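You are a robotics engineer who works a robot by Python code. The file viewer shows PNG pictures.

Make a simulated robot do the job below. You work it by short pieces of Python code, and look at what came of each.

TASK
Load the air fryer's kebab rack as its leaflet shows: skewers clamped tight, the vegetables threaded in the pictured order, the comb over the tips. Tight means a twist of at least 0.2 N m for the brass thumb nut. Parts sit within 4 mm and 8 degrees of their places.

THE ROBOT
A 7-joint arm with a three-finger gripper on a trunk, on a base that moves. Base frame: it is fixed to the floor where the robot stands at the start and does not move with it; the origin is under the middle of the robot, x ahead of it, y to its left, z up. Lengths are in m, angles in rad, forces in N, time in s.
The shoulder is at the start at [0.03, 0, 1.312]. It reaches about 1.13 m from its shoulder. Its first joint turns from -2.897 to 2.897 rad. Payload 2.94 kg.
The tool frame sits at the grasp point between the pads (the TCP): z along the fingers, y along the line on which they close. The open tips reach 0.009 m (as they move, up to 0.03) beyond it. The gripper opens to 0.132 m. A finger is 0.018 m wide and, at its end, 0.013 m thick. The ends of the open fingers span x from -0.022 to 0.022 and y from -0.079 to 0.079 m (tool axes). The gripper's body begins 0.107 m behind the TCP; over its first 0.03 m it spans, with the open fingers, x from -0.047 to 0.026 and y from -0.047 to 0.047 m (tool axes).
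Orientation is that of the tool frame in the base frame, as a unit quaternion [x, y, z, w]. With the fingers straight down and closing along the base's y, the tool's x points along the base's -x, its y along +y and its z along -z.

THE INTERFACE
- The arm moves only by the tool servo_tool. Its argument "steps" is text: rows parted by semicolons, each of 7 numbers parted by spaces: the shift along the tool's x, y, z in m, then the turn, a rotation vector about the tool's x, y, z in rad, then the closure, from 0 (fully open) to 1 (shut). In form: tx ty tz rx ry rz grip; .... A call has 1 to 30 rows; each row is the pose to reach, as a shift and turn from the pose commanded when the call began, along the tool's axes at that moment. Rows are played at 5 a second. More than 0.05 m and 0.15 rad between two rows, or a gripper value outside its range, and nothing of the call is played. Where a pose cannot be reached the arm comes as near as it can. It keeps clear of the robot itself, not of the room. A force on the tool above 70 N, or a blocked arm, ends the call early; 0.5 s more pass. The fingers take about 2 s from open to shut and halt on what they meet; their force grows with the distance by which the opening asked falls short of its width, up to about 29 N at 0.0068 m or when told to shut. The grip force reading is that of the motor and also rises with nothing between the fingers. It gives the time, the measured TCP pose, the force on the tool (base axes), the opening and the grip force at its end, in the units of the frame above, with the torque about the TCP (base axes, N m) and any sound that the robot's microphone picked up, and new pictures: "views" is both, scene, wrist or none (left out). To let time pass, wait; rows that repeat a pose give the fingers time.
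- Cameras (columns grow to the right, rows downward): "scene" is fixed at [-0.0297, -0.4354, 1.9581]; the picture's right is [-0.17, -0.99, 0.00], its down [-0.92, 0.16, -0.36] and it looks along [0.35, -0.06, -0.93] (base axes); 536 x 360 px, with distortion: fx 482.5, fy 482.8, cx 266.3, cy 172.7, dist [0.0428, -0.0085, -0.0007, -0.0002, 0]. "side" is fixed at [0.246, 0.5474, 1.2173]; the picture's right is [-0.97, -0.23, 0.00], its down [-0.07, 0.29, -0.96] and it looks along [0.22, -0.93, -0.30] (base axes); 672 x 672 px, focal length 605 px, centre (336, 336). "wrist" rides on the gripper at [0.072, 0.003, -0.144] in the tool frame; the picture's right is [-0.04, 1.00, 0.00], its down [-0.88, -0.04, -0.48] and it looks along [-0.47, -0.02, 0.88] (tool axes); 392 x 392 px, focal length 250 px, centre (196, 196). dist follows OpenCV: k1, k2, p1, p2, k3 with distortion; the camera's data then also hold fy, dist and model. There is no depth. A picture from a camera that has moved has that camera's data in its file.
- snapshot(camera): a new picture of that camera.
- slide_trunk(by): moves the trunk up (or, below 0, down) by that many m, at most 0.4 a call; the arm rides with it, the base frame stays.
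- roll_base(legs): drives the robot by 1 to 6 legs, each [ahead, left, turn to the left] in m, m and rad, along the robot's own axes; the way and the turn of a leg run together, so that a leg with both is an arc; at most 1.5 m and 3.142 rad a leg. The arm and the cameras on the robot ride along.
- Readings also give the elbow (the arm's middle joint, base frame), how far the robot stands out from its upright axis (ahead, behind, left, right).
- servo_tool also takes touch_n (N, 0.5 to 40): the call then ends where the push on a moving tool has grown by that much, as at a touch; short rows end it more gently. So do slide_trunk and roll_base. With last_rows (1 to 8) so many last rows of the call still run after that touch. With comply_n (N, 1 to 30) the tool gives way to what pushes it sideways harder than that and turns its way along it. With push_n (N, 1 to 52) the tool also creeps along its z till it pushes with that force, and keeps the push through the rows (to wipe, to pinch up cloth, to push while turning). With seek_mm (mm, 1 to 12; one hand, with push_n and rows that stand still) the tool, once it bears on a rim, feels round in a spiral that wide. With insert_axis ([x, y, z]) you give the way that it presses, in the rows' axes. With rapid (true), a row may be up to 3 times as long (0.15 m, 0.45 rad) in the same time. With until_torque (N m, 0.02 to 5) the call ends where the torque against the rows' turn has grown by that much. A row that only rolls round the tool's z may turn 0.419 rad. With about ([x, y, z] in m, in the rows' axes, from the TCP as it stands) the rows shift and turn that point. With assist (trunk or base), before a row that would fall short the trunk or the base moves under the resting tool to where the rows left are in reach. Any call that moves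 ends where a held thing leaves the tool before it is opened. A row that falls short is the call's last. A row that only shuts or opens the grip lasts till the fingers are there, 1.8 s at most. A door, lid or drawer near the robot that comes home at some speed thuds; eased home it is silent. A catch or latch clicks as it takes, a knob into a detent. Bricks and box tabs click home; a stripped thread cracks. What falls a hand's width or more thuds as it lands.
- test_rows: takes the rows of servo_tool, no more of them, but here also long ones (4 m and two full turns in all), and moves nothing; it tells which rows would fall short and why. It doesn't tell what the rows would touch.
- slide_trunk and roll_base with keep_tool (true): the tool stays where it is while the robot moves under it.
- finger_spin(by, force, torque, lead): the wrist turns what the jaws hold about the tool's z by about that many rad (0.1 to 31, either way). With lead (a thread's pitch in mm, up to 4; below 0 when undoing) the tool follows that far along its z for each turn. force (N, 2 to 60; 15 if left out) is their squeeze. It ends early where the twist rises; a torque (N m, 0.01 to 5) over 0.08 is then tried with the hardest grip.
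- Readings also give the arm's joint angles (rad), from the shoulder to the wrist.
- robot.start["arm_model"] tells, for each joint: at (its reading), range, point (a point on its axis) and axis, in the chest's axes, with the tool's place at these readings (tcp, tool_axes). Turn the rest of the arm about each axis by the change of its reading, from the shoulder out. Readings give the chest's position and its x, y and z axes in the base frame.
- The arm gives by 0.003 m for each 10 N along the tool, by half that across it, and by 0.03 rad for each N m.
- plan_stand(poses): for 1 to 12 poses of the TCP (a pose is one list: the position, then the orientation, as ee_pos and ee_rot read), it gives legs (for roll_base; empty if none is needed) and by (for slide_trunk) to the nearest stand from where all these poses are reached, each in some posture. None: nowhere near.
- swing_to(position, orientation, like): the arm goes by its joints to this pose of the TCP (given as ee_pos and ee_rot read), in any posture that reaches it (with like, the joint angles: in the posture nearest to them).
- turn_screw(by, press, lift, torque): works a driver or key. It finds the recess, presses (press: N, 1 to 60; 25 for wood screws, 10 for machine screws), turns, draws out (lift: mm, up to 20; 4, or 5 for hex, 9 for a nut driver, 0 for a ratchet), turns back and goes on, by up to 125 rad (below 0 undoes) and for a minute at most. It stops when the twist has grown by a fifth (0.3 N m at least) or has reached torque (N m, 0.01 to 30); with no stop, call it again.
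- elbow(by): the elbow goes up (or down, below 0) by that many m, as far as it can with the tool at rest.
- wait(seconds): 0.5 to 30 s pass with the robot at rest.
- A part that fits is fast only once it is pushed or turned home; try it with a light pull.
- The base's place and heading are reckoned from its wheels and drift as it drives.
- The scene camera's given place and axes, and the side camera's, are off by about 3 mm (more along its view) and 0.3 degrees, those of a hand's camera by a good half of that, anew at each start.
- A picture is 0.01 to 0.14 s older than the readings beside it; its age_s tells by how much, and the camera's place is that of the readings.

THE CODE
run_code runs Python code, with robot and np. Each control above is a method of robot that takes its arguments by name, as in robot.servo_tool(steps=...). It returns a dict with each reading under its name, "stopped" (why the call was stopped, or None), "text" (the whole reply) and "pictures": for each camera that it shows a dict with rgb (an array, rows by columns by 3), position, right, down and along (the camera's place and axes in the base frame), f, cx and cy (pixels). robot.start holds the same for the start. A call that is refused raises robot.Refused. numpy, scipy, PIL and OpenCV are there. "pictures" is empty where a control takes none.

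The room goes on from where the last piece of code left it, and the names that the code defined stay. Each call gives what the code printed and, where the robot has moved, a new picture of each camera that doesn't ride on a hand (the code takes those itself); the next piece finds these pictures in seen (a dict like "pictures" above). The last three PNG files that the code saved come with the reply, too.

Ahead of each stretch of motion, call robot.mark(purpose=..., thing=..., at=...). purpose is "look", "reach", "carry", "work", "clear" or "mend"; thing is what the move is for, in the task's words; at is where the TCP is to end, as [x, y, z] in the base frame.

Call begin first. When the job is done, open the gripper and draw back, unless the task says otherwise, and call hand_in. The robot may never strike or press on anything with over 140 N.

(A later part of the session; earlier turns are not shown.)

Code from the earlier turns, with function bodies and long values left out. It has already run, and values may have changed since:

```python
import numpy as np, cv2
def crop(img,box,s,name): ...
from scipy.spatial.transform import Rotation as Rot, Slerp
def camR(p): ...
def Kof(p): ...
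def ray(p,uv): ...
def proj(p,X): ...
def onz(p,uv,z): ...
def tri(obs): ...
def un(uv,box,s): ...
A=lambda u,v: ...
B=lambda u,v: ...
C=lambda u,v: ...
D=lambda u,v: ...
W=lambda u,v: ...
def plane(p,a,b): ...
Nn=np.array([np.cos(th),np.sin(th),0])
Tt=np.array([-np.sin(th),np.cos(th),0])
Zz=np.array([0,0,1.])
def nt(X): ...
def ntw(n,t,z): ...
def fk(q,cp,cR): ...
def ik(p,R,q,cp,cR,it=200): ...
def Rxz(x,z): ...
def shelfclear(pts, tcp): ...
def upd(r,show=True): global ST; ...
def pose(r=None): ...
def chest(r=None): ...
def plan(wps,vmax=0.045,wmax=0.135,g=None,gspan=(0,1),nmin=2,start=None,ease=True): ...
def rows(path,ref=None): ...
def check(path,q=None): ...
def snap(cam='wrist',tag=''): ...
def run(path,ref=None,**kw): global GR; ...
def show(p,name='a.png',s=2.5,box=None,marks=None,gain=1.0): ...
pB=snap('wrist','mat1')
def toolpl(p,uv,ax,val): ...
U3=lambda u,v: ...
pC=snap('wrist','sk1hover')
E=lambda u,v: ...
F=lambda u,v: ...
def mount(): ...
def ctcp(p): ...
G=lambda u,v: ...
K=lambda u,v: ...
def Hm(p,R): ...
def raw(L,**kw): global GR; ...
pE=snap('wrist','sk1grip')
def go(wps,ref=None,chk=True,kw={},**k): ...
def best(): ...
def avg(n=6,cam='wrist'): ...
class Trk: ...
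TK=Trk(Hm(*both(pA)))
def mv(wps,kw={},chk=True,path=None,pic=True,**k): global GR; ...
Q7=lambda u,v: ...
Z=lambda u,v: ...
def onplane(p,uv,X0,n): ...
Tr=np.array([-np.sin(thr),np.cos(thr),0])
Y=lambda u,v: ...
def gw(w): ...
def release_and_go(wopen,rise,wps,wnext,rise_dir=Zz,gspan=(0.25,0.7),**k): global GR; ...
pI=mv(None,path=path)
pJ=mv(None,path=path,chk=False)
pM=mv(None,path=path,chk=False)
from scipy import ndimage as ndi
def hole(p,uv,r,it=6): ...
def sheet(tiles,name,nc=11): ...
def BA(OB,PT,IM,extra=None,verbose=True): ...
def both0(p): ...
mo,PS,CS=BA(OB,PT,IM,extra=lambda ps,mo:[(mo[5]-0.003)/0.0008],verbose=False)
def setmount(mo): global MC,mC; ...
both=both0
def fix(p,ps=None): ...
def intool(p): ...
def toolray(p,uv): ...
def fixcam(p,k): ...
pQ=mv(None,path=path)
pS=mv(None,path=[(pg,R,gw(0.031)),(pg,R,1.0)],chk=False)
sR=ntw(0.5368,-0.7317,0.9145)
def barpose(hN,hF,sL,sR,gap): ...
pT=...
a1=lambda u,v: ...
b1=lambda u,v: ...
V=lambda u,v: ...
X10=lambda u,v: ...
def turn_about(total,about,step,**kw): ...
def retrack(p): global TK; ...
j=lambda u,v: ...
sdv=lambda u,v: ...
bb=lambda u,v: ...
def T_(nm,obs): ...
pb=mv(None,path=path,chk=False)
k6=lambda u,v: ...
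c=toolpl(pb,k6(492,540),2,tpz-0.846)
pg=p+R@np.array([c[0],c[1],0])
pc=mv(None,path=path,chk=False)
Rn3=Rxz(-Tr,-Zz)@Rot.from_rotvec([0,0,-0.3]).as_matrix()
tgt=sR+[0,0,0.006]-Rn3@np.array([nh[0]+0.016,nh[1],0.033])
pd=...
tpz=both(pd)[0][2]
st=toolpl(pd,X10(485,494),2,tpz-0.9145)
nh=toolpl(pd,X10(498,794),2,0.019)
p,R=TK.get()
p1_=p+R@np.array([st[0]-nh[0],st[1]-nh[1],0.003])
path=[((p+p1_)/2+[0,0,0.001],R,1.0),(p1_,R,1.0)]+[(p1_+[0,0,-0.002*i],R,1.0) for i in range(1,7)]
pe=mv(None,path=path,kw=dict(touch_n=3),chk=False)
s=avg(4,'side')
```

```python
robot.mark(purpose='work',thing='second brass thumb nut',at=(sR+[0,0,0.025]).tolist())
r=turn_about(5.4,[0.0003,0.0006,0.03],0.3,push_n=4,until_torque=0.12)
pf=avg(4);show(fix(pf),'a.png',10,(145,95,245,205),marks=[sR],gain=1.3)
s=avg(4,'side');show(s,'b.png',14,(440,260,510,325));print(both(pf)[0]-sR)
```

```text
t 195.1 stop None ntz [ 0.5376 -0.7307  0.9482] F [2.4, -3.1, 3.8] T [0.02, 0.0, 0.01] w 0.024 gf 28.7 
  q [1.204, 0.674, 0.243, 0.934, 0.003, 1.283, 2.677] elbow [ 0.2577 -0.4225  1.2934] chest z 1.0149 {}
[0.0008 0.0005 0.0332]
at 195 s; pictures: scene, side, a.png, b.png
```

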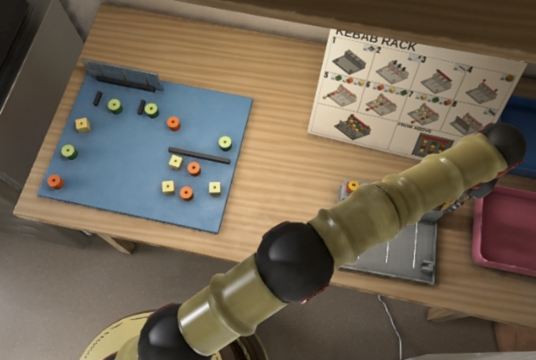

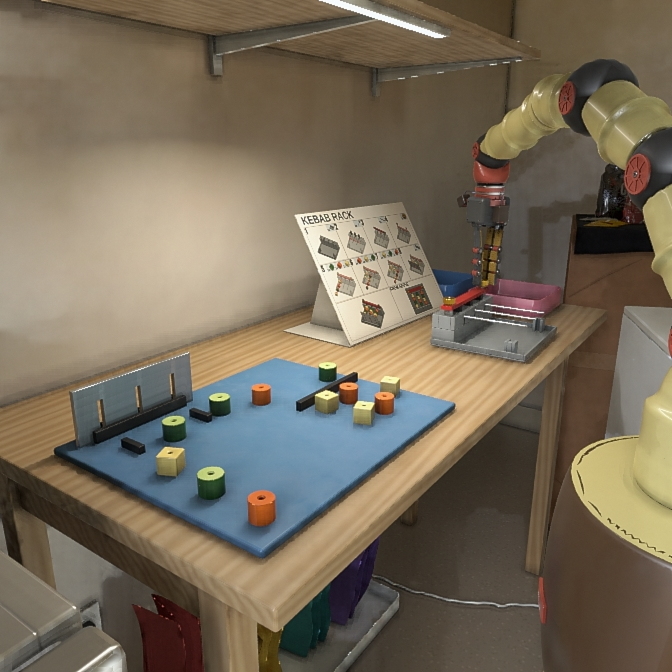

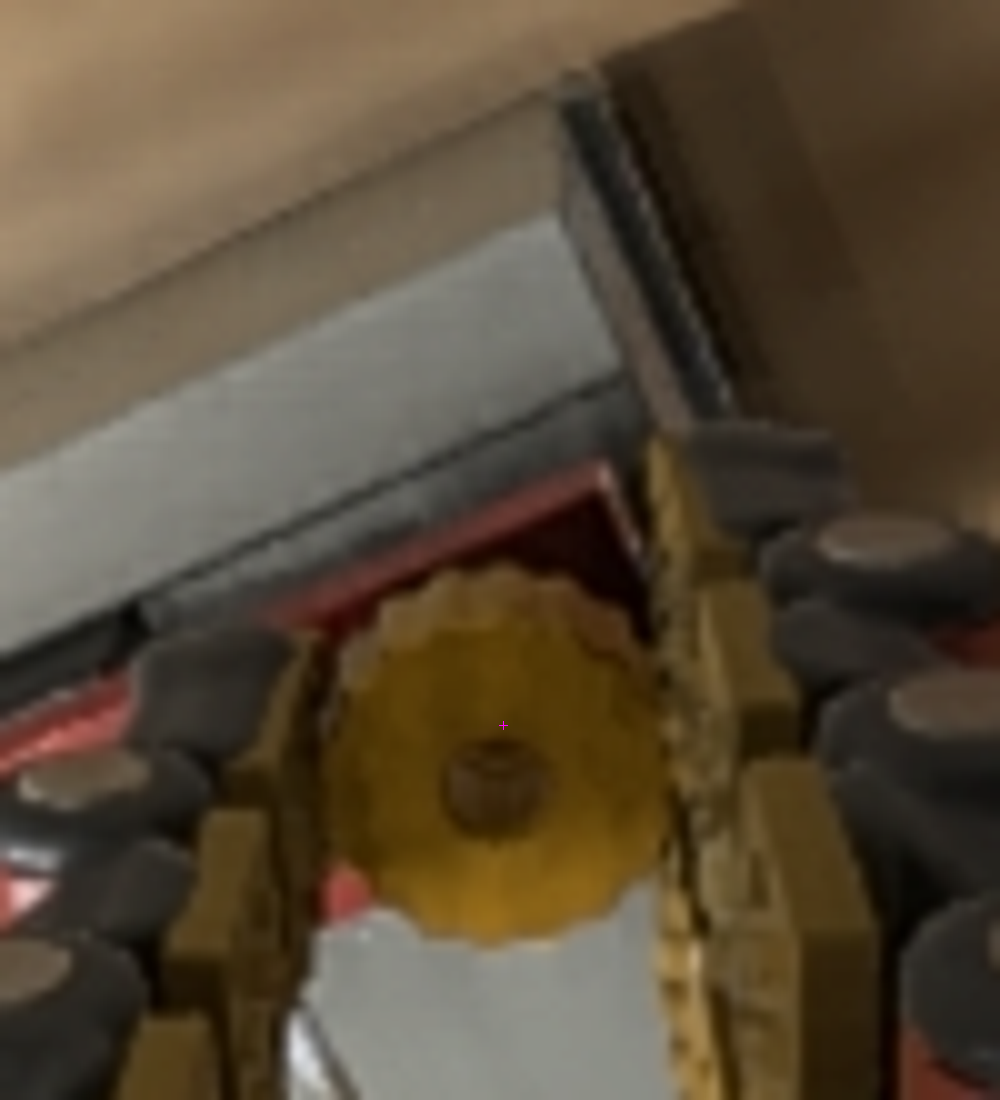

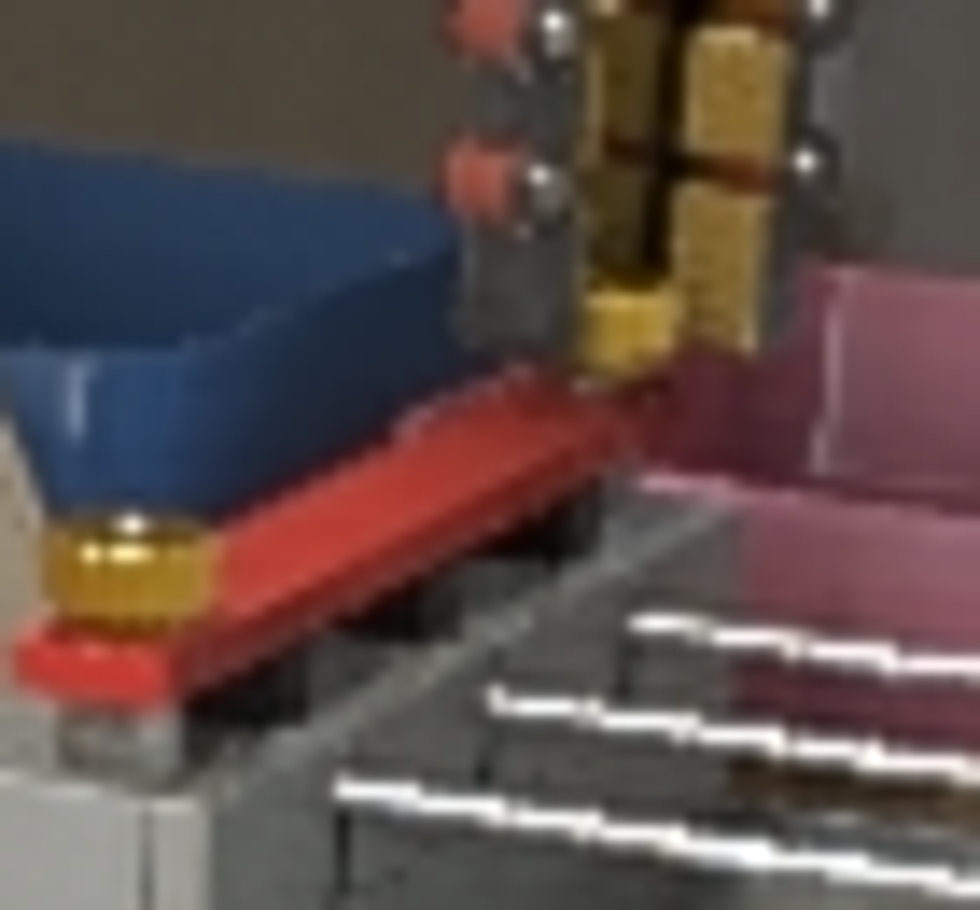

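```python
def back_and_grip(sh=(0,0),dz=0,ang=5.4):
    g=gw(0.033);n=int(np.ceil((ang-0.1)/0.41))
    L=[[0,0,0,0,0,0,g],[sh[0],sh[1],dz,0,0,-0.1,g]]+[[sh[0],sh[1],dz,0,0,-0.1-(ang-0.1)*i/n,g] for i in range(1,n+1)]
    L+=[L[-1][:6]+[1.0]]
    return raw(L)
p,R=pose();sh=np.array([0.0006,0.0004,0])+R.T@np.array([0.00036,-0.00047,0])
back_and_grip(sh[:2],dz=-0.0005)
r=raw([[0,0,0,0,0,0.36*(i+1),1.0] for i in range(15)],push_n=3,until_torque=0.1)
pf=avg(4);print(both(pf)[0]-sR)
if not r['stopped']:
    p,R=pose();Fv=np.array(r['force']);sh=R.T@np.array([Fv[0],Fv[1],0])*0.00015
    back_and_grip(sh[:2],dz=-0.0004)
    r=raw([[0,0,0,0,0,0.36*(i+1),1.0] for i in range(15)],push_n=3,until_torque=0.1)
    pf=avg(4);print(both(pf)[0]-sR)
show(fix(pf),'a.png',10,(145,95,245,205),marks=[sR],gain=1.3)
s=avg(4,'side');show(s,'b.png',14,(440,260,510,325))
```

```text
t 200.5 stop None ntz [ 0.5382 -0.7319  0.9458] F [-1.2, -0.4, 0.9] T [0.01, 0.01, -0.02] w 0.024 gf 28.7 
  q [1.203, 0.681, 0.239, 0.93, -0.002, 1.288, -2.726] elbow [ 0.2575 -0.4269  1.2912] chest z 1.0149 {}
t 204.6 stop None ntz [ 0.538  -0.7314  0.9458] F [-1.3, 0.8, 3.4] T [-0.06, -0.01, 0.01] w 0.024 gf 28.4 
  q [1.206, 0.686, 0.236, 0.927, 0.005, 1.292, 2.681] elbow [ 0.2619 -0.4258  1.2895] chest z 1.0146 {}
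[0.0003 0.0002 0.0306]
t 209.4 stop None ntz [ 0.5385 -0.7313  0.9453] F [-2.2, 1.3, -0.3] T [0.0, 0.06, 0.04] w 0.0243 gf 28.6 
  q [1.206, 0.681, 0.239, 0.934, 0.007, 1.286, -2.728] elbow [ 0.2577 -0.4277  1.2925] chest z 1.0146 {}
t 213.4 stop None ntz [ 0.5372 -0.7315  0.9425] F [-2.8, 1.7, 3.6] T [-0.02, 0.19, 0.05] w 0.0243 gf 29.3 
  q [1.204, 0.686, 0.236, 0.932, 0.002, 1.286, 2.679] elbow [ 0.261  -0.4244  1.2895] chest z 1.0146 {}
[0.0008 0.0003 0.0285]
at 213 s; pictures: scene, side, a.png, b.png
```

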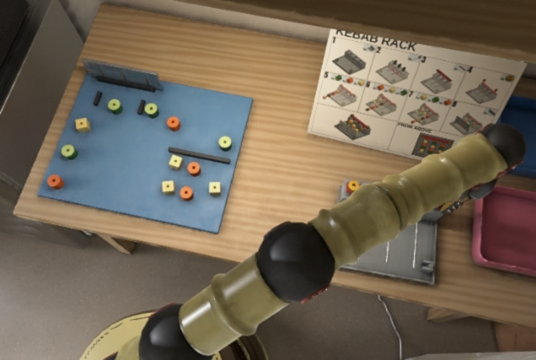

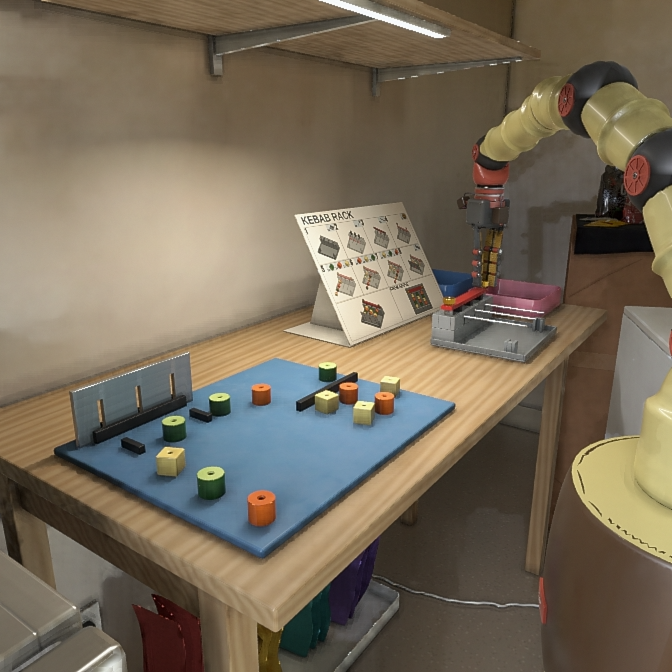

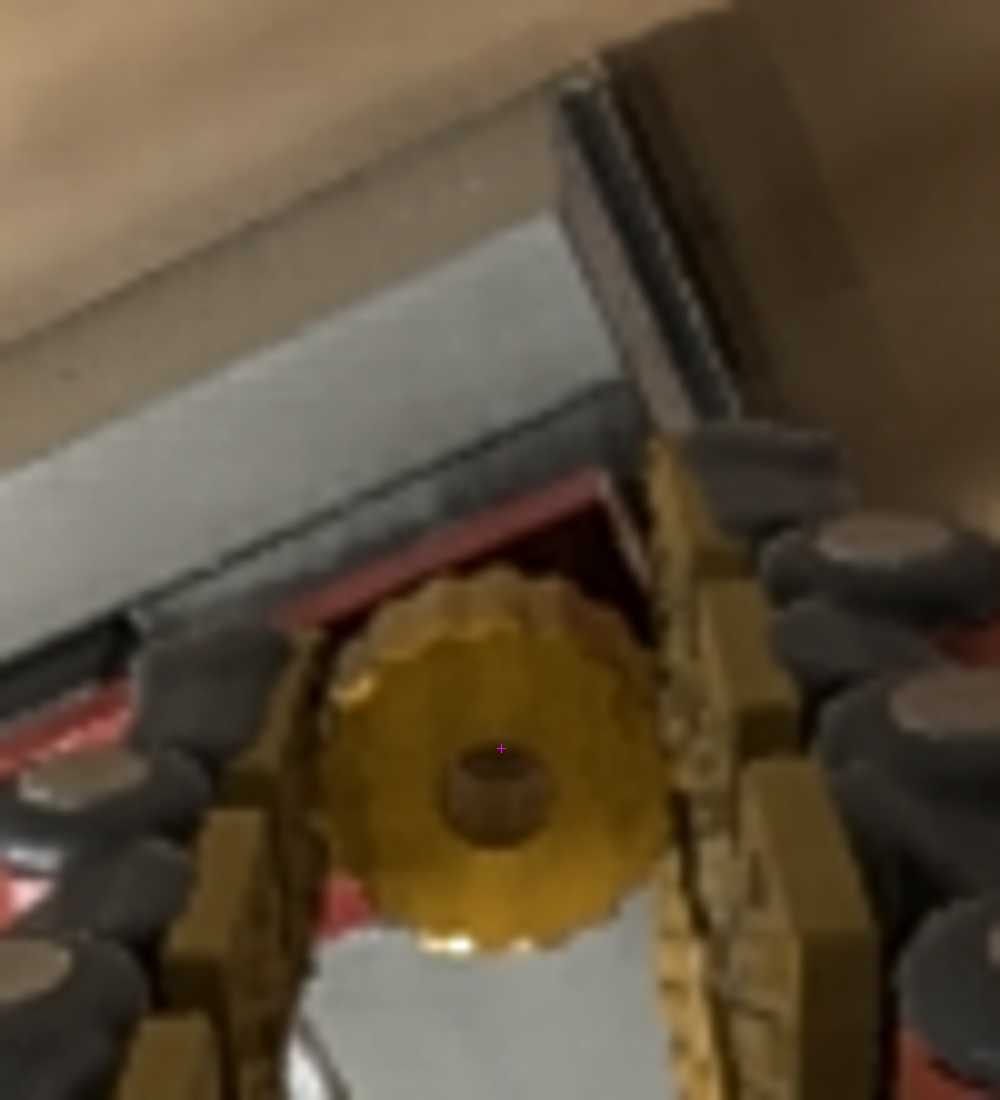

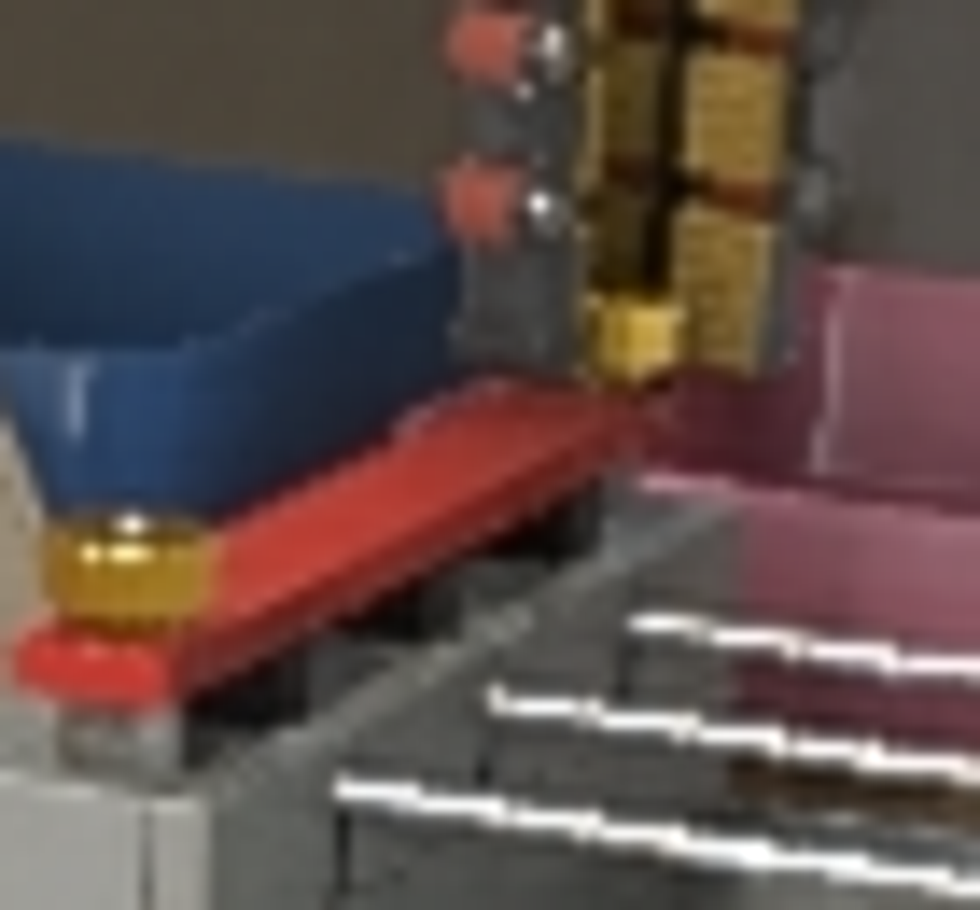

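```python
p,R=pose();Fv=np.array(r['force']);sh=R.T@np.array([Fv[0],Fv[1],0])*0.00015
back_and_grip(sh[:2],dz=-0.0008)
r=raw([[0,0,0,0,0,0.36*(i+1),1.0] for i in range(15)],push_n=3,until_torque=0.1)
pf=avg(4);print(both(pf)[0]-sR)
s=avg(4,'side');show(s,'b.png',14,(440,260,510,325))
```

```text
t 218.9 stop None ntz [ 0.5382 -0.7309  0.9416] F [2.6, -0.8, 0.4] T [-0.01, -0.06, -0.06] w 0.024 gf 28.9 
  q [1.204, 0.679, 0.241, 0.939, 0.002, 1.278, -2.724] elbow [ 0.2588 -0.4249  1.2938] chest z 1.0143 {}
t 222.9 stop None ntz [ 0.5381 -0.7316  0.9408] F [-0.1, 0.8, 3.1] T [-0.05, -0.05, 0.02] w 0.024 gf 28.5 
  q [1.204, 0.682, 0.239, 0.937, 0.002, 1.279, 2.677] elbow [ 0.2604 -0.4241  1.2919] chest z 1.015 {}
[ 0.0007 -0.0001  0.0263]
at 223 s; pictures: scene, side, b.png
```

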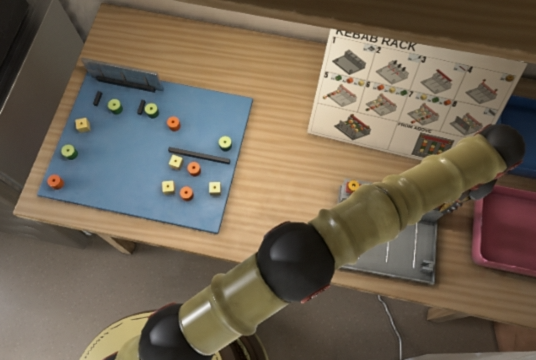

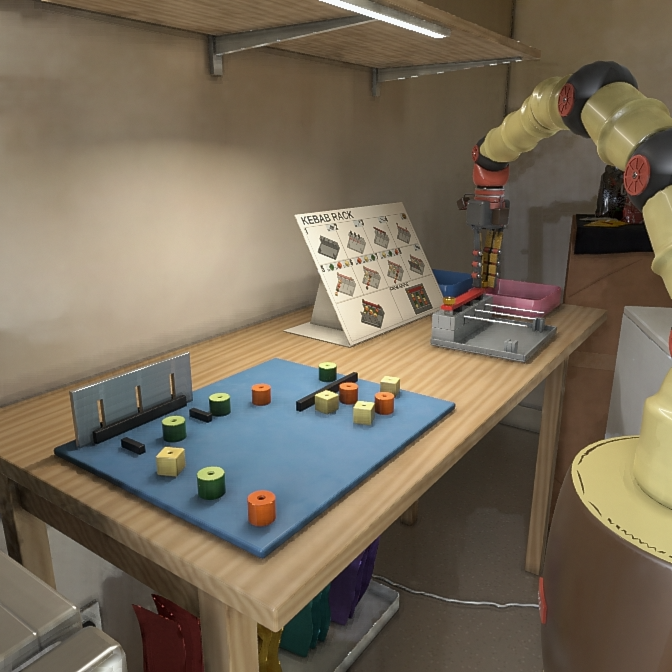

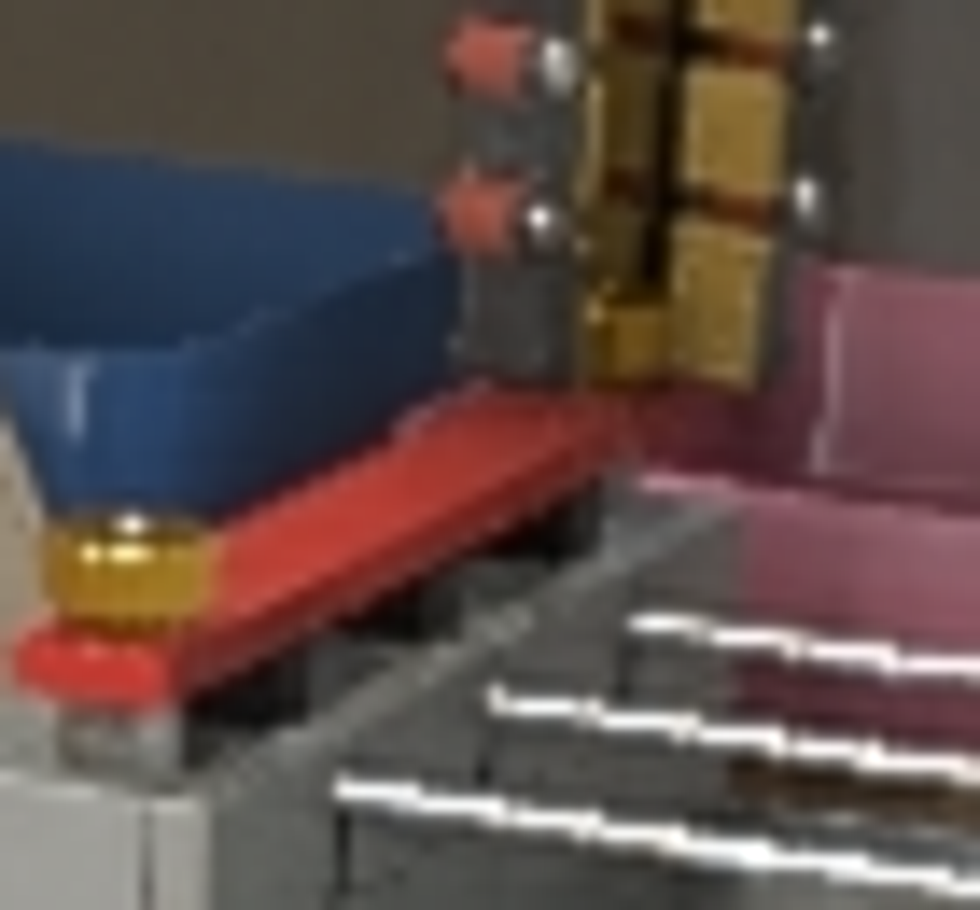

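```python
p,R=pose();Fv=np.array(r['force']);sh=R.T@np.array([Fv[0],Fv[1],0])*0.00015
back_and_grip(sh[:2],dz=-0.0008)
ang=np.cumsum([0.25]*8+[0.15]*22)
r=raw([[0,0,0,0,0,float(a),1.0] for a in ang],push_n=2,until_torque=0.12)
print(r['text'])
```

```text
t 227.9 stop None ntz [ 0.5386 -0.7318  0.9405] F [-0.8, 0.4, 0.4] T [0.0, 0.0, 0.01] w 0.024 gf 28.9 
  q [1.206, 0.682, 0.239, 0.935, 0.005, 1.281, -2.73] elbow [ 0.2591 -0.429   1.2923] chest z 1.015 {}
t 232.9 stop stopped in row 22: the torque grew by the amount asked; the commanded pose is now the measured one ntz [ 0.5381 -0.7325  0.9401] F [-1.4, 0.7, 0.4] T [-0.04, -0.04, -0.16] w 0.024 gf 29.3 
  q [1.204, 0.684, 0.239, 0.937, 0.0, 1.279, 1.218] elbow [ 0.2591 -0.429   1.2923] chest z 1.015 {}
   ['stopped in row 22: the torque grew by the amount asked; the commanded pose is now the measured one']
time_s: 232.9
ee_pos: [0.2337, -0.8783, 0.9401]
ee_rot: [0.937, 0.35, 0.0, -0.001]
force: [-1.4, 0.7, 0.4]
ft_torque: [-0.04, -0.04, -0.16]
width: 0.024
grasp_force: 29.3
joint angles: [1.204, 0.684, 0.239, 0.937, 0.0, 1.279, 1.218]
elbow: [0.0847, -0.494, 1.2923]
joints allow a turn about the tool's z of: [1.745, -4.189]
trunk travel left (down, up): [-0.079, 0.461]
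robot x, y, heading: [-0.0669, -0.1749, -0.005]
stands out: [0.384, 0.294, 0.273, 0.762]
chest position: [-0.0653, -0.1736, 1.015]
chest axes: [[1.0, -0.0026, -0.0024], [0.0026, 1.0, 0.0045], [0.0024, -0.0045, 1.0]]
stopped in row 22: the torque grew by the amount asked; the commanded pose is now the measured one
at 233 s; pictures: scene, side
```

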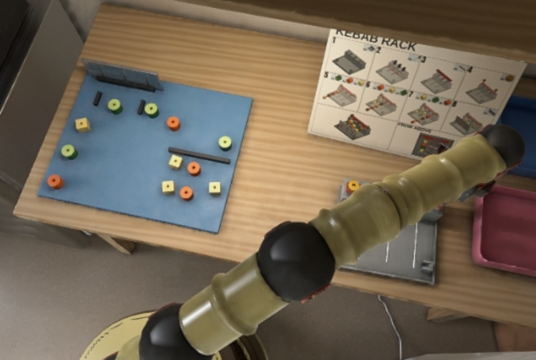

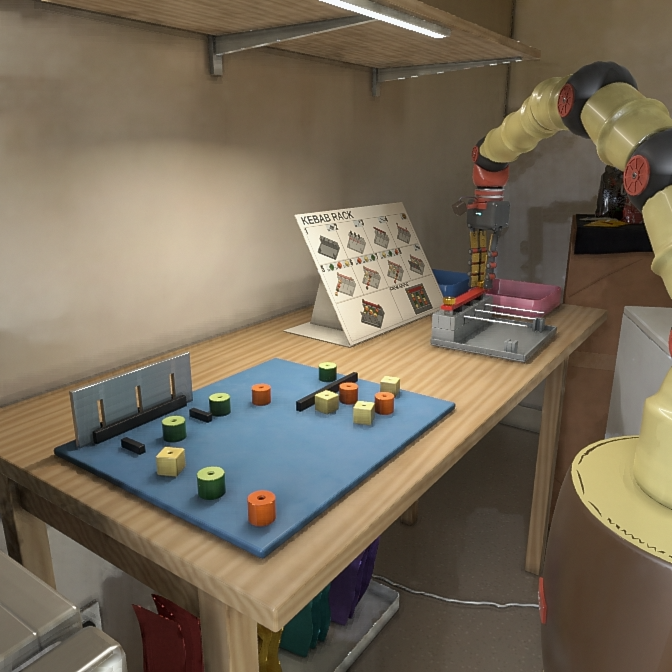

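```python
r=upd(robot.finger_spin(by=1.5,force=29,torque=0.3,lead=1.5));print(r['text'])
pg_=avg(4);show(fix(pg_),'a.png',10,(145,95,245,205),marks=[sR],gain=1.3)
s=avg(4,'side');show(s,'b.png',14,(440,260,510,325))
```

```text
t 262.8 stop None ntz [ 0.5385 -0.7313  0.9399] F [0.3, 0.8, 1.2] T [-0.01, -0.01, -0.01] w 0.0355 gf 0.0 
  q [1.204, 0.689, 0.236, 0.932, 0.003, 1.286, 1.939] elbow [ 0.2585 -0.4257  1.2917] chest z 1.015 {'mean force': [-0.15, 0.21, 0.63]}
time_s: 262.8
ee_pos: [0.2345, -0.8774, 0.9399]
ee_rot: [1.0, -0.003, 0.0, -0.004]
force: [0.3, 0.8, 1.2]
mean force: [-0.15, 0.21, 0.63]
ft_torque: [-0.01, -0.01, -0.01]
width: 0.0355
grasp_force: 0.0
joint angles: [1.204, 0.689, 0.236, 0.932, 0.003, 1.286, 1.939]
elbow: [0.0853, -0.4907, 1.2917]
trunk travel left (down, up): [-0.079, 0.461]
robot x, y, heading: [-0.0669, -0.1749, -0.003]
stands out: [0.399, 0.294, 0.273, 0.764]
chest position: [-0.065, -0.1736, 1.015]
chest axes: [[1.0, -0.0026, -0.0026], [0.0026, 1.0, 0.0045], [0.0026, -0.0045, 1.0]]
fingers rolled: 1.501
strokes: 4
at 263 s; pictures: scene, side, a.png, b.png
```

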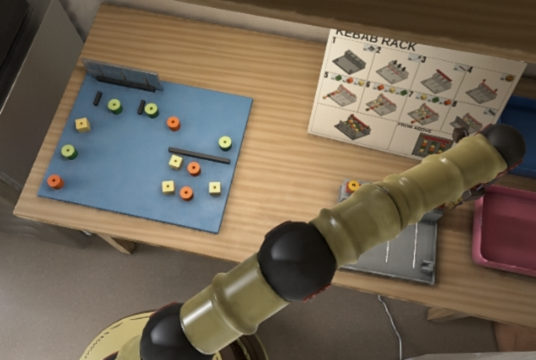

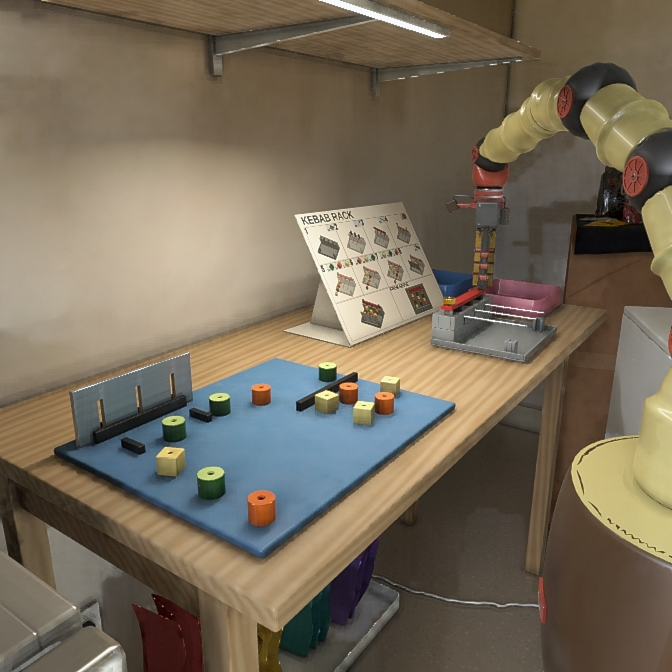

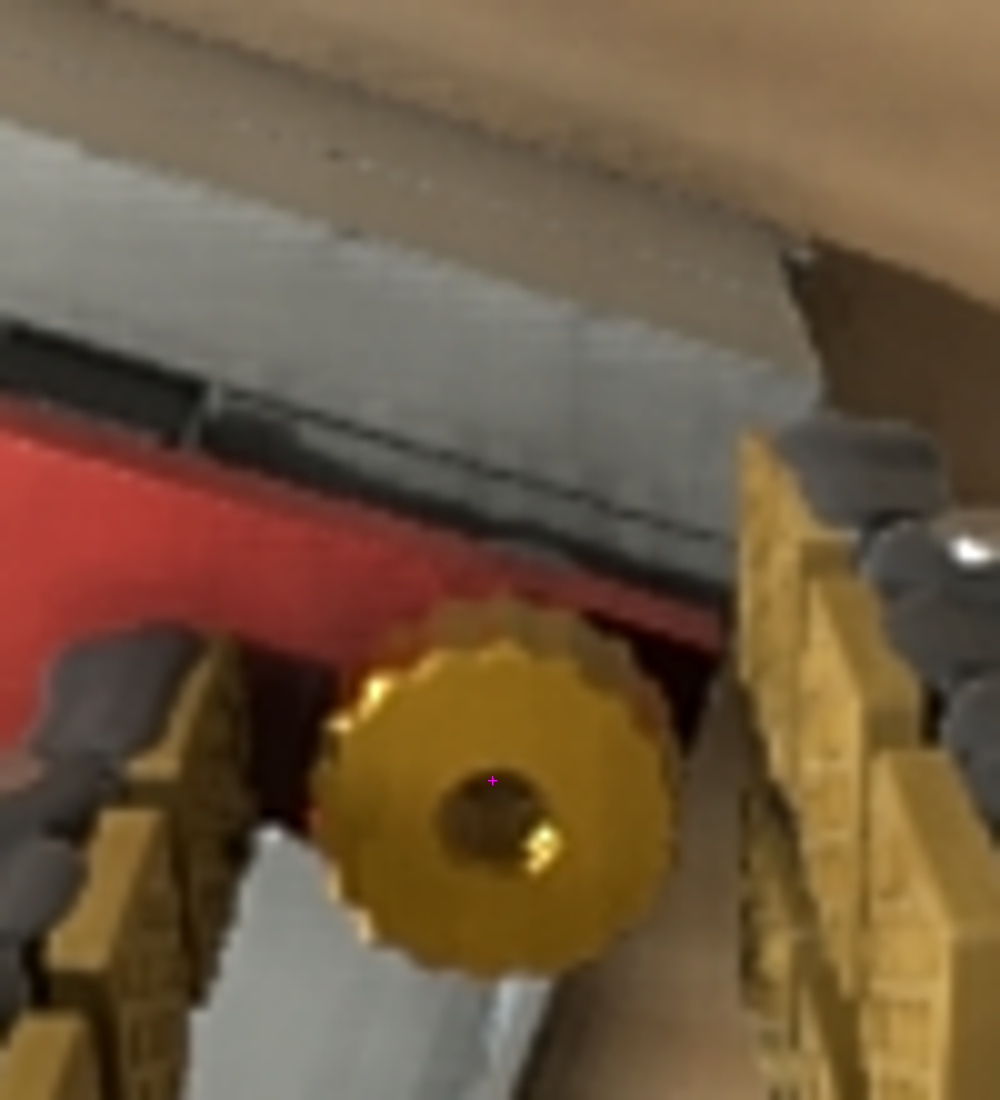

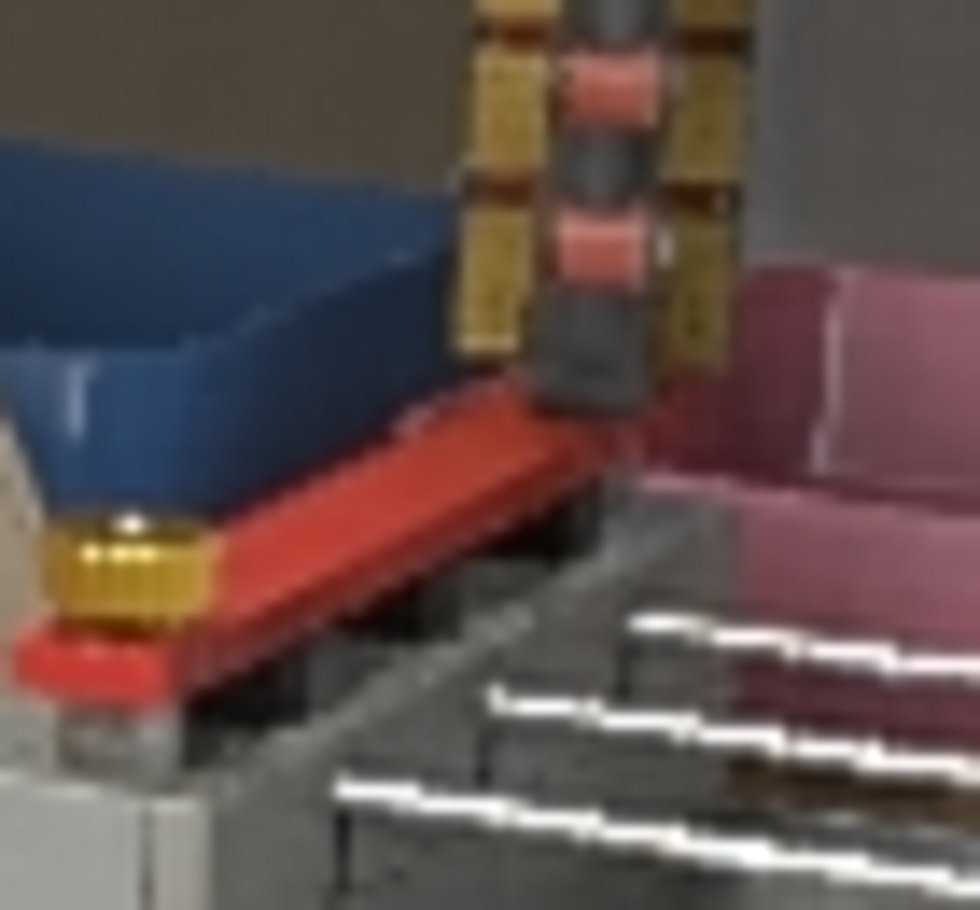

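```python
r=raw([[0,0,0,0,0,0,1.0]])
pg1=avg(4)
r=raw([[0,0,0,0,0,0.02*(i+1),1.0] for i in range(12)]+[[0,0,0,0,0,0.24,1.0]]*2,until_torque=0.32)
print(r['text'])
pg2=avg(4)
show(pg1,'a.png',14,(165,145,225,205),gain=1.6);show(pg2,'b.png',14,(165,145,225,205),gain=1.6)
```

```text
t 264.0 stop None ntz [ 0.5374 -0.7318  0.9388] F [-0.5, -0.8, 0.0] T [-0.03, 0.01, 0.02] w 0.0241 gf 28.5 
  q [1.204, 0.689, 0.236, 0.932, 0.003, 1.286, 1.937] elbow [ 0.2574 -0.4281  1.2892] chest z 1.015 {'mean force': [0.18, -0.27, 0.59]}
   ['mean force: [0.18, -0.27, 0.59]']
t 269.3 stop None ntz [ 0.5375 -0.7316  0.9386] F [2.1, -2.4, 0.3] T [-0.09, -0.02, 0.2] w 0.0241 gf 28.8 
  q [1.204, 0.679, 0.243, 0.942, 0.003, 1.274, 2.173] elbow [ 0.2588 -0.4254  1.2914] chest z 1.0144 {'mean force': [2.23, -2.92, -0.08]}
   ['mean force: [2.23, -2.92, -0.08]']
time_s: 269.3
ee_pos: [0.2335, -0.8773, 0.9386]
ee_rot: [0.993, -0.12, 0.0, -0.001]
force: [2.1, -2.4, 0.3]
mean force: [2.23, -2.92, -0.08]
ft_torque: [-0.09, -0.02, 0.2]
width: 0.0241
grasp_force: 28.8
joint angles: [1.204, 0.679, 0.243, 0.942, 0.003, 1.274, 2.173]
elbow: [0.0857, -0.4905, 1.2914]
joints allow a turn about the tool's z of: [0.698, -5.061]
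trunk travel left (down, up): [-0.079, 0.461]
robot x, y, heading: [-0.0669, -0.1749, -0.005]
stands out: [0.397, 0.294, 0.273, 0.762]
chest position: [-0.0633, -0.1743, 1.0144]
chest axes: [[1.0, -0.0026, -0.003], [0.0026, 1.0, 0.0053], [0.003, -0.0053, 1.0]]
at 269 s; pictures: scene, side, a.png, b.png
```

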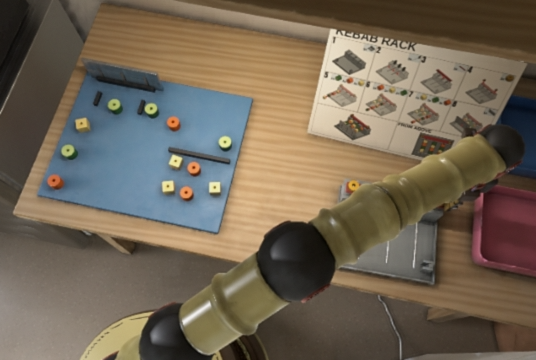

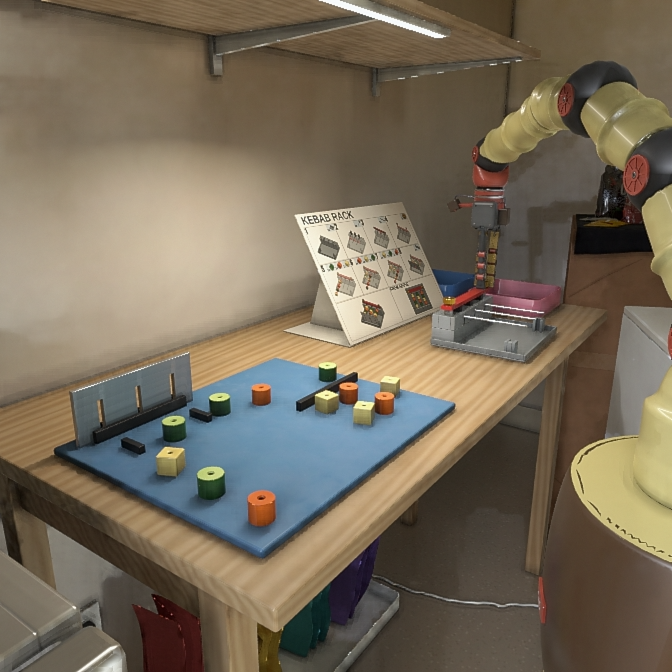

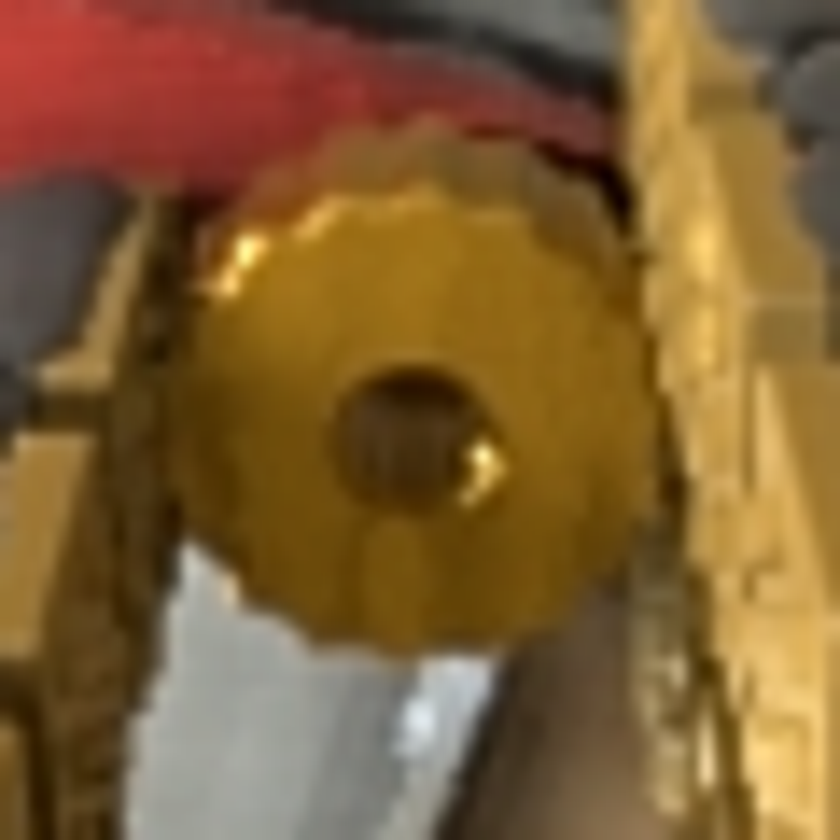

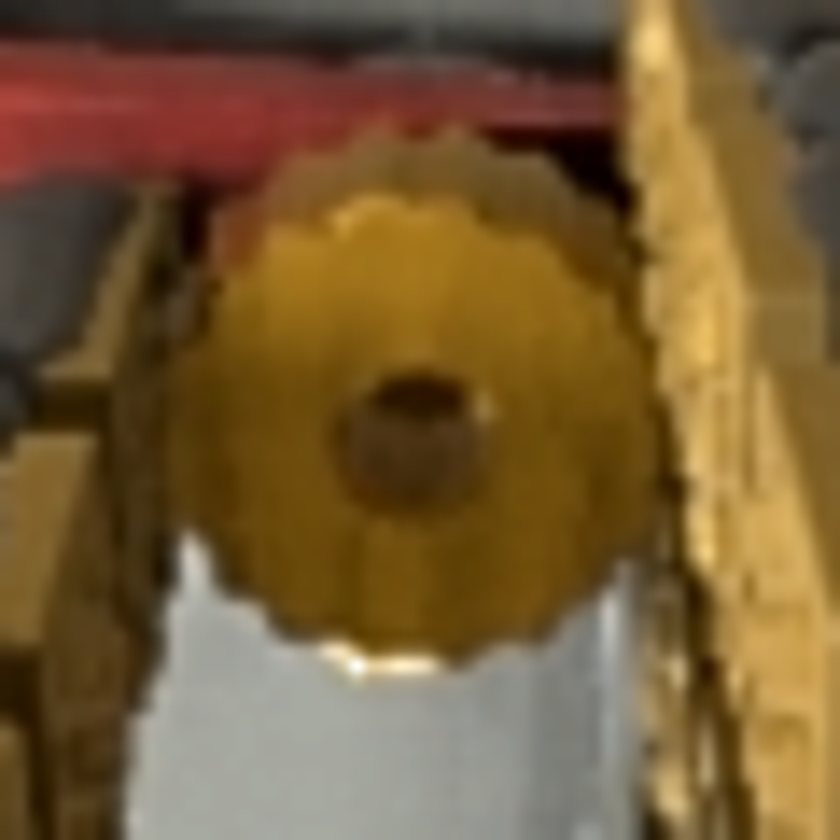

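```python
r=upd(robot.finger_spin(by=0.8,force=60,torque=0.26,lead=0.5));print(r['text'])
pg3=avg(4);show(pg3,'b.png',14,(165,145,225,205),gain=1.6)
```

```text
t 288.3 stop the twist at the wrist rose to the torque asked for ntz [ 0.5376 -0.7316  0.939 ] F [1.5, 0.8, 1.6] T [0.05, -0.05, -0.02] w 0.0355 gf 0.1 
  q [1.206, 0.689, 0.237, 0.932, 0.009, 1.285, 1.47] elbow [ 0.2622 -0.4282  1.2913] chest z 1.0145 {'mean force': [-0.4, 0.12, 0.55]}
time_s: 288.3
ee_pos: [0.2336, -0.8773, 0.939]
ee_rot: [0.974, 0.227, 0.004, -0.004]
force: [1.5, 0.8, 1.6]
mean force: [-0.4, 0.12, 0.55]
ft_torque: [0.05, -0.05, -0.02]
width: 0.0355
grasp_force: 0.1
joint angles: [1.206, 0.689, 0.237, 0.932, 0.009, 1.285, 1.47]
elbow: [0.0879, -0.4944, 1.2913]
trunk travel left (down, up): [-0.079, 0.461]
robot x, y, heading: [-0.0669, -0.1749, -0.005]
stands out: [0.393, 0.294, 0.273, 0.764]
chest position: [-0.0642, -0.1734, 1.0145]
chest axes: [[1.0, -0.0026, -0.0027], [0.0026, 1.0, 0.0045], [0.0026, -0.0045, 1.0]]
fingers rolled: 0.0
strokes: 2
stopped: the twist at the wrist rose to the torque asked for
at 288 s; pictures: scene, side, b.png
```

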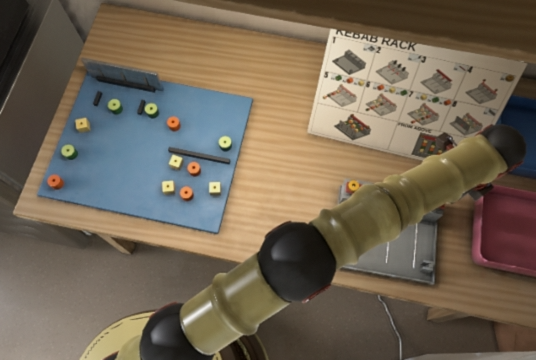

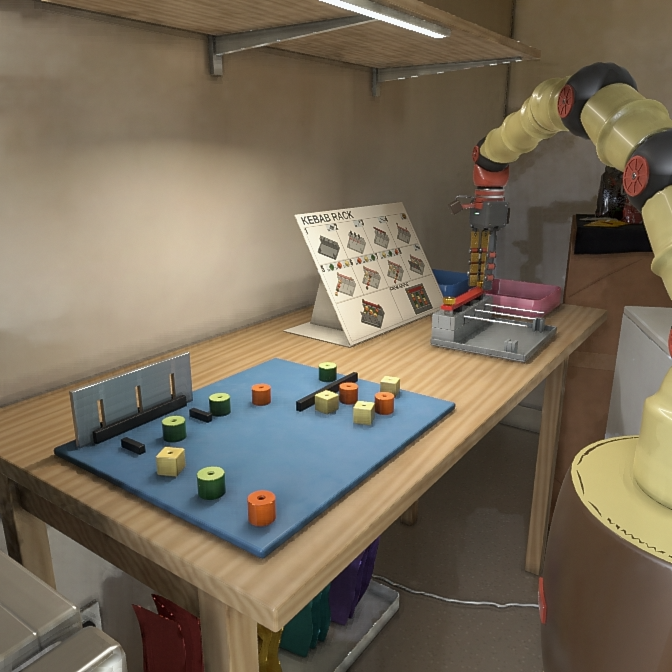

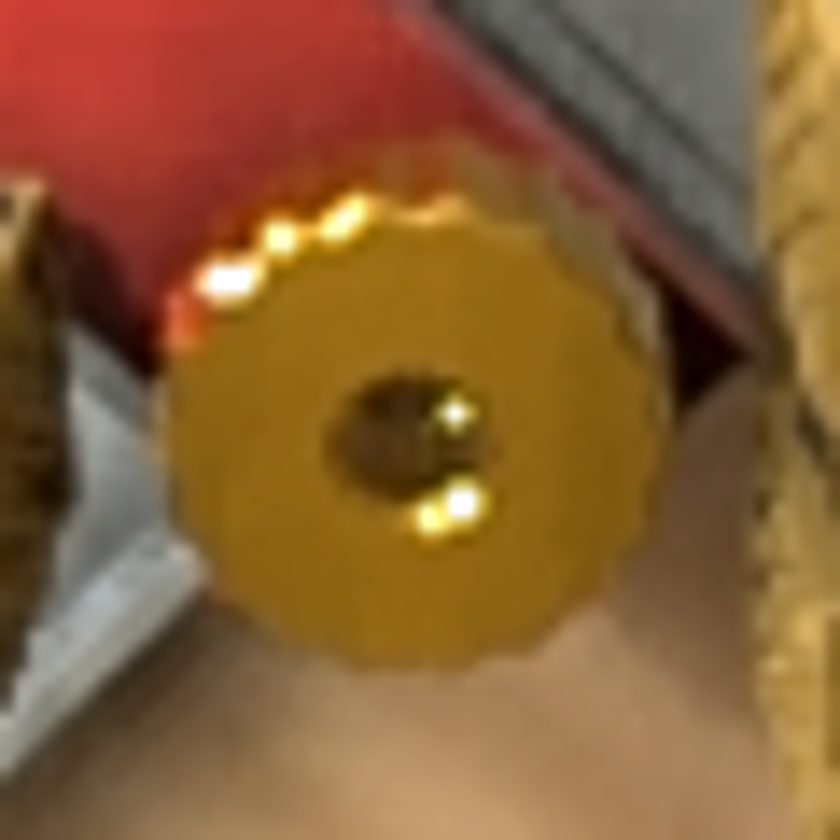

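```python
retrack(pg3);GR=gw(0.0355)
from scipy.optimize import minimize
def patch(p,X0,e1,e2,half=0.026,res=0.0002):
    g=np.arange(-half,half+1e-9,res);a,b=np.meshgrid(g,g)
    X=X0+a[...,None]*e1+b[...,None]*e2
    uv=proj(p,X.reshape(-1,3)).reshape(a.shape+(2,)).astype(np.float32)
    return cv2.remap(p['rgb'],uv[...,0],uv[...,1],cv2.INTER_CUBIC)
def contour(kind,x):
    if kind=='c':
        t=np.linspace(0,2*np.pi,72,endpoint=False);nr=np.c_[np.cos(t),np.sin(t)];return x[:2]+x[2]*nr,nr
    P=[];N=[]
    for k in range(4):
        a=x[3]+k*np.pi/2;n_=np.array([np.cos(a),np.sin(a)]);t_=np.array([-n_[1],n_[0]])
        for s_ in np.linspace(-0.75,0.75,18):P.append(x[:2]+x[2]*(n_+s_*t_));N.append(n_)
    return np.array(P),np.array(N)
def fitveg(p,X0,e1,e2,kind,r0,phi0=None,search=0.003,half=0.026,res=0.0002):
    im=patch(p,X0,e1,e2,half,res);f=cv2.GaussianBlur(im.astype(np.float32),(0,0),1.5)
    def samp(P):
        ij=(P+half)/res;return np.stack([ndi.map_coordinates(f[...,c],[ij[:,1],ij[:,0]],order=1,mode='nearest') for c in range(3)],-1)
    def score(x,d=0.0008):
        P,N=contour(kind,x);a=samp(P-d*N);b=samp(P+d*N)
        inner=np.median(samp(contour(kind,np.r_[x[:2],x[2]*0.7,x[3:]])[0]),0)
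        return -np.mean(np.sqrt(np.clip(np.linalg.norm(b-inner,axis=1)-np.linalg.norm(a-inner,axis=1),0,None)+2))
    best=None
    phis=[0] if kind=='c' else (np.arange(0,np.pi/2,0.07) if phi0 is None else phi0+np.array([-0.07,0,0.07]))
    for dx in np.arange(-search,search+1e-9,0.001):
        for dy in np.arange(-search,search+1e-9,0.001):
            for ph in phis:
                x=np.array([dx,dy,r0,ph]);s_=score(x,0.0012)
                if best is None or s_<best[0]:best=(s_,x)
    sc_=np.array([0.001,0.001,0.001,0.05])
    o=minimize(lambda y:score(y*sc_),best[1]/sc_,method='Nelder-Mead',options=dict(initial_simplex=best[1]/sc_+np.vstack([np.zeros(4),np.eye(4)*0.5]),xatol=0.01,fatol=1e-4))
    x=o.x*sc_;vis=im.copy()
    for q in contour(kind,x)[0][::2]:cv2.circle(vis,tuple(np.round((q+half)/res).astype(int).tolist()),1,(255,0,255),-1)
    cv2.drawMarker(vis,tuple(np.round((x[:2]+half)/res).astype(int).tolist()),(255,0,255),cv2.MARKER_CROSS,9,1)
    return X0+x[0]*e1+x[1]*e2,x[2],x[3],vis
ZT=0.857
VEG={};tiles=[]
src_={'y_2':[pQ,pB],'y_3':[pB],'y_4':[pB],'y_left':[pC,pE],'o_2':[pQ,pS],'o_3':[pB],'o_4':[pB],'o_nearleft':[pI],'g_2':[pI,pJ],'g_3':[pB],'g_4':[pM,pB],'g_left':[pB]}
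R0={'y':0.013,'o':0.0145,'g':0.016}
for k,ps in src_.items():
    for p in ps:
        X0=PS[k].copy();X0[2]=ZT
        X,r_,ph,vis=fitveg(fix(p),X0,-Tt,-Nn,'s' if k[0]=='y' else 'c',R0[k[0]],search=0.002)
        cv2.putText(vis,k,(2,14),0,0.5,(255,255,255),1);tiles.append(vis)
        nrm_=np.cos(ph)*(-Tt)+np.sin(ph)*(-Nn);ang=np.degrees(np.arctan2(nrm_@Tt,nrm_@Nn))%90
        print(k,nt(X),round(2*r_,4),round(ang,1) if k[0]=='y' else '')
        VEG.setdefault(k,dict(X=X0,r=r_,ang=np.radians(ang)))
sheet(tiles,'a.png',6)
show(fix(pT),'b.png',8,(270,130,392,250),gain=1.3);show(fix(pT),'c.png',10,(310,0,392,90),gain=1.5)
```

```text
y_2 [ 0.5336 -0.1019  0.857 ] 0.0265 82.2
y_2 [ 0.5322 -0.102   0.857 ] 0.0266 82.2
y_3 [ 0.4644 -0.1017  0.857 ] 0.0268 19.0
y_4 [ 0.4847 -0.2133  0.857 ] 0.0266 13.2
y_left [0.5842 0.1589 0.857 ] 0.0269 24.9
y_left [0.5855 0.1582 0.857 ] 0.027 25.3
o_2 [ 0.6358 -0.067   0.857 ] 0.0297 
o_2 [ 0.6352 -0.0671  0.857 ] 0.0297 
o_3 [ 0.5243 -0.1503  0.857 ] 0.0299 
o_4 [ 0.4581 -0.1489  0.857 ] 0.0299 
o_nearleft [0.4239 0.1716 0.857 ] 0.0299 
g_2 [0.6526 0.0946 0.857 ] 0.0312 
g_2 [0.6522 0.0948 0.857 ] 0.0311 
g_3 [ 0.6603 -0.001   0.857 ] 0.0316 
g_4 [ 0.6093 -0.2096  0.857 ] 0.0312 
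g_4 [ 0.6076 -0.2095  0.857 ] 0.0311 
g_left [0.5057 0.1665 0.857 ] 0.0311
at 288 s; pictures: a.png, b.png, c.png
```

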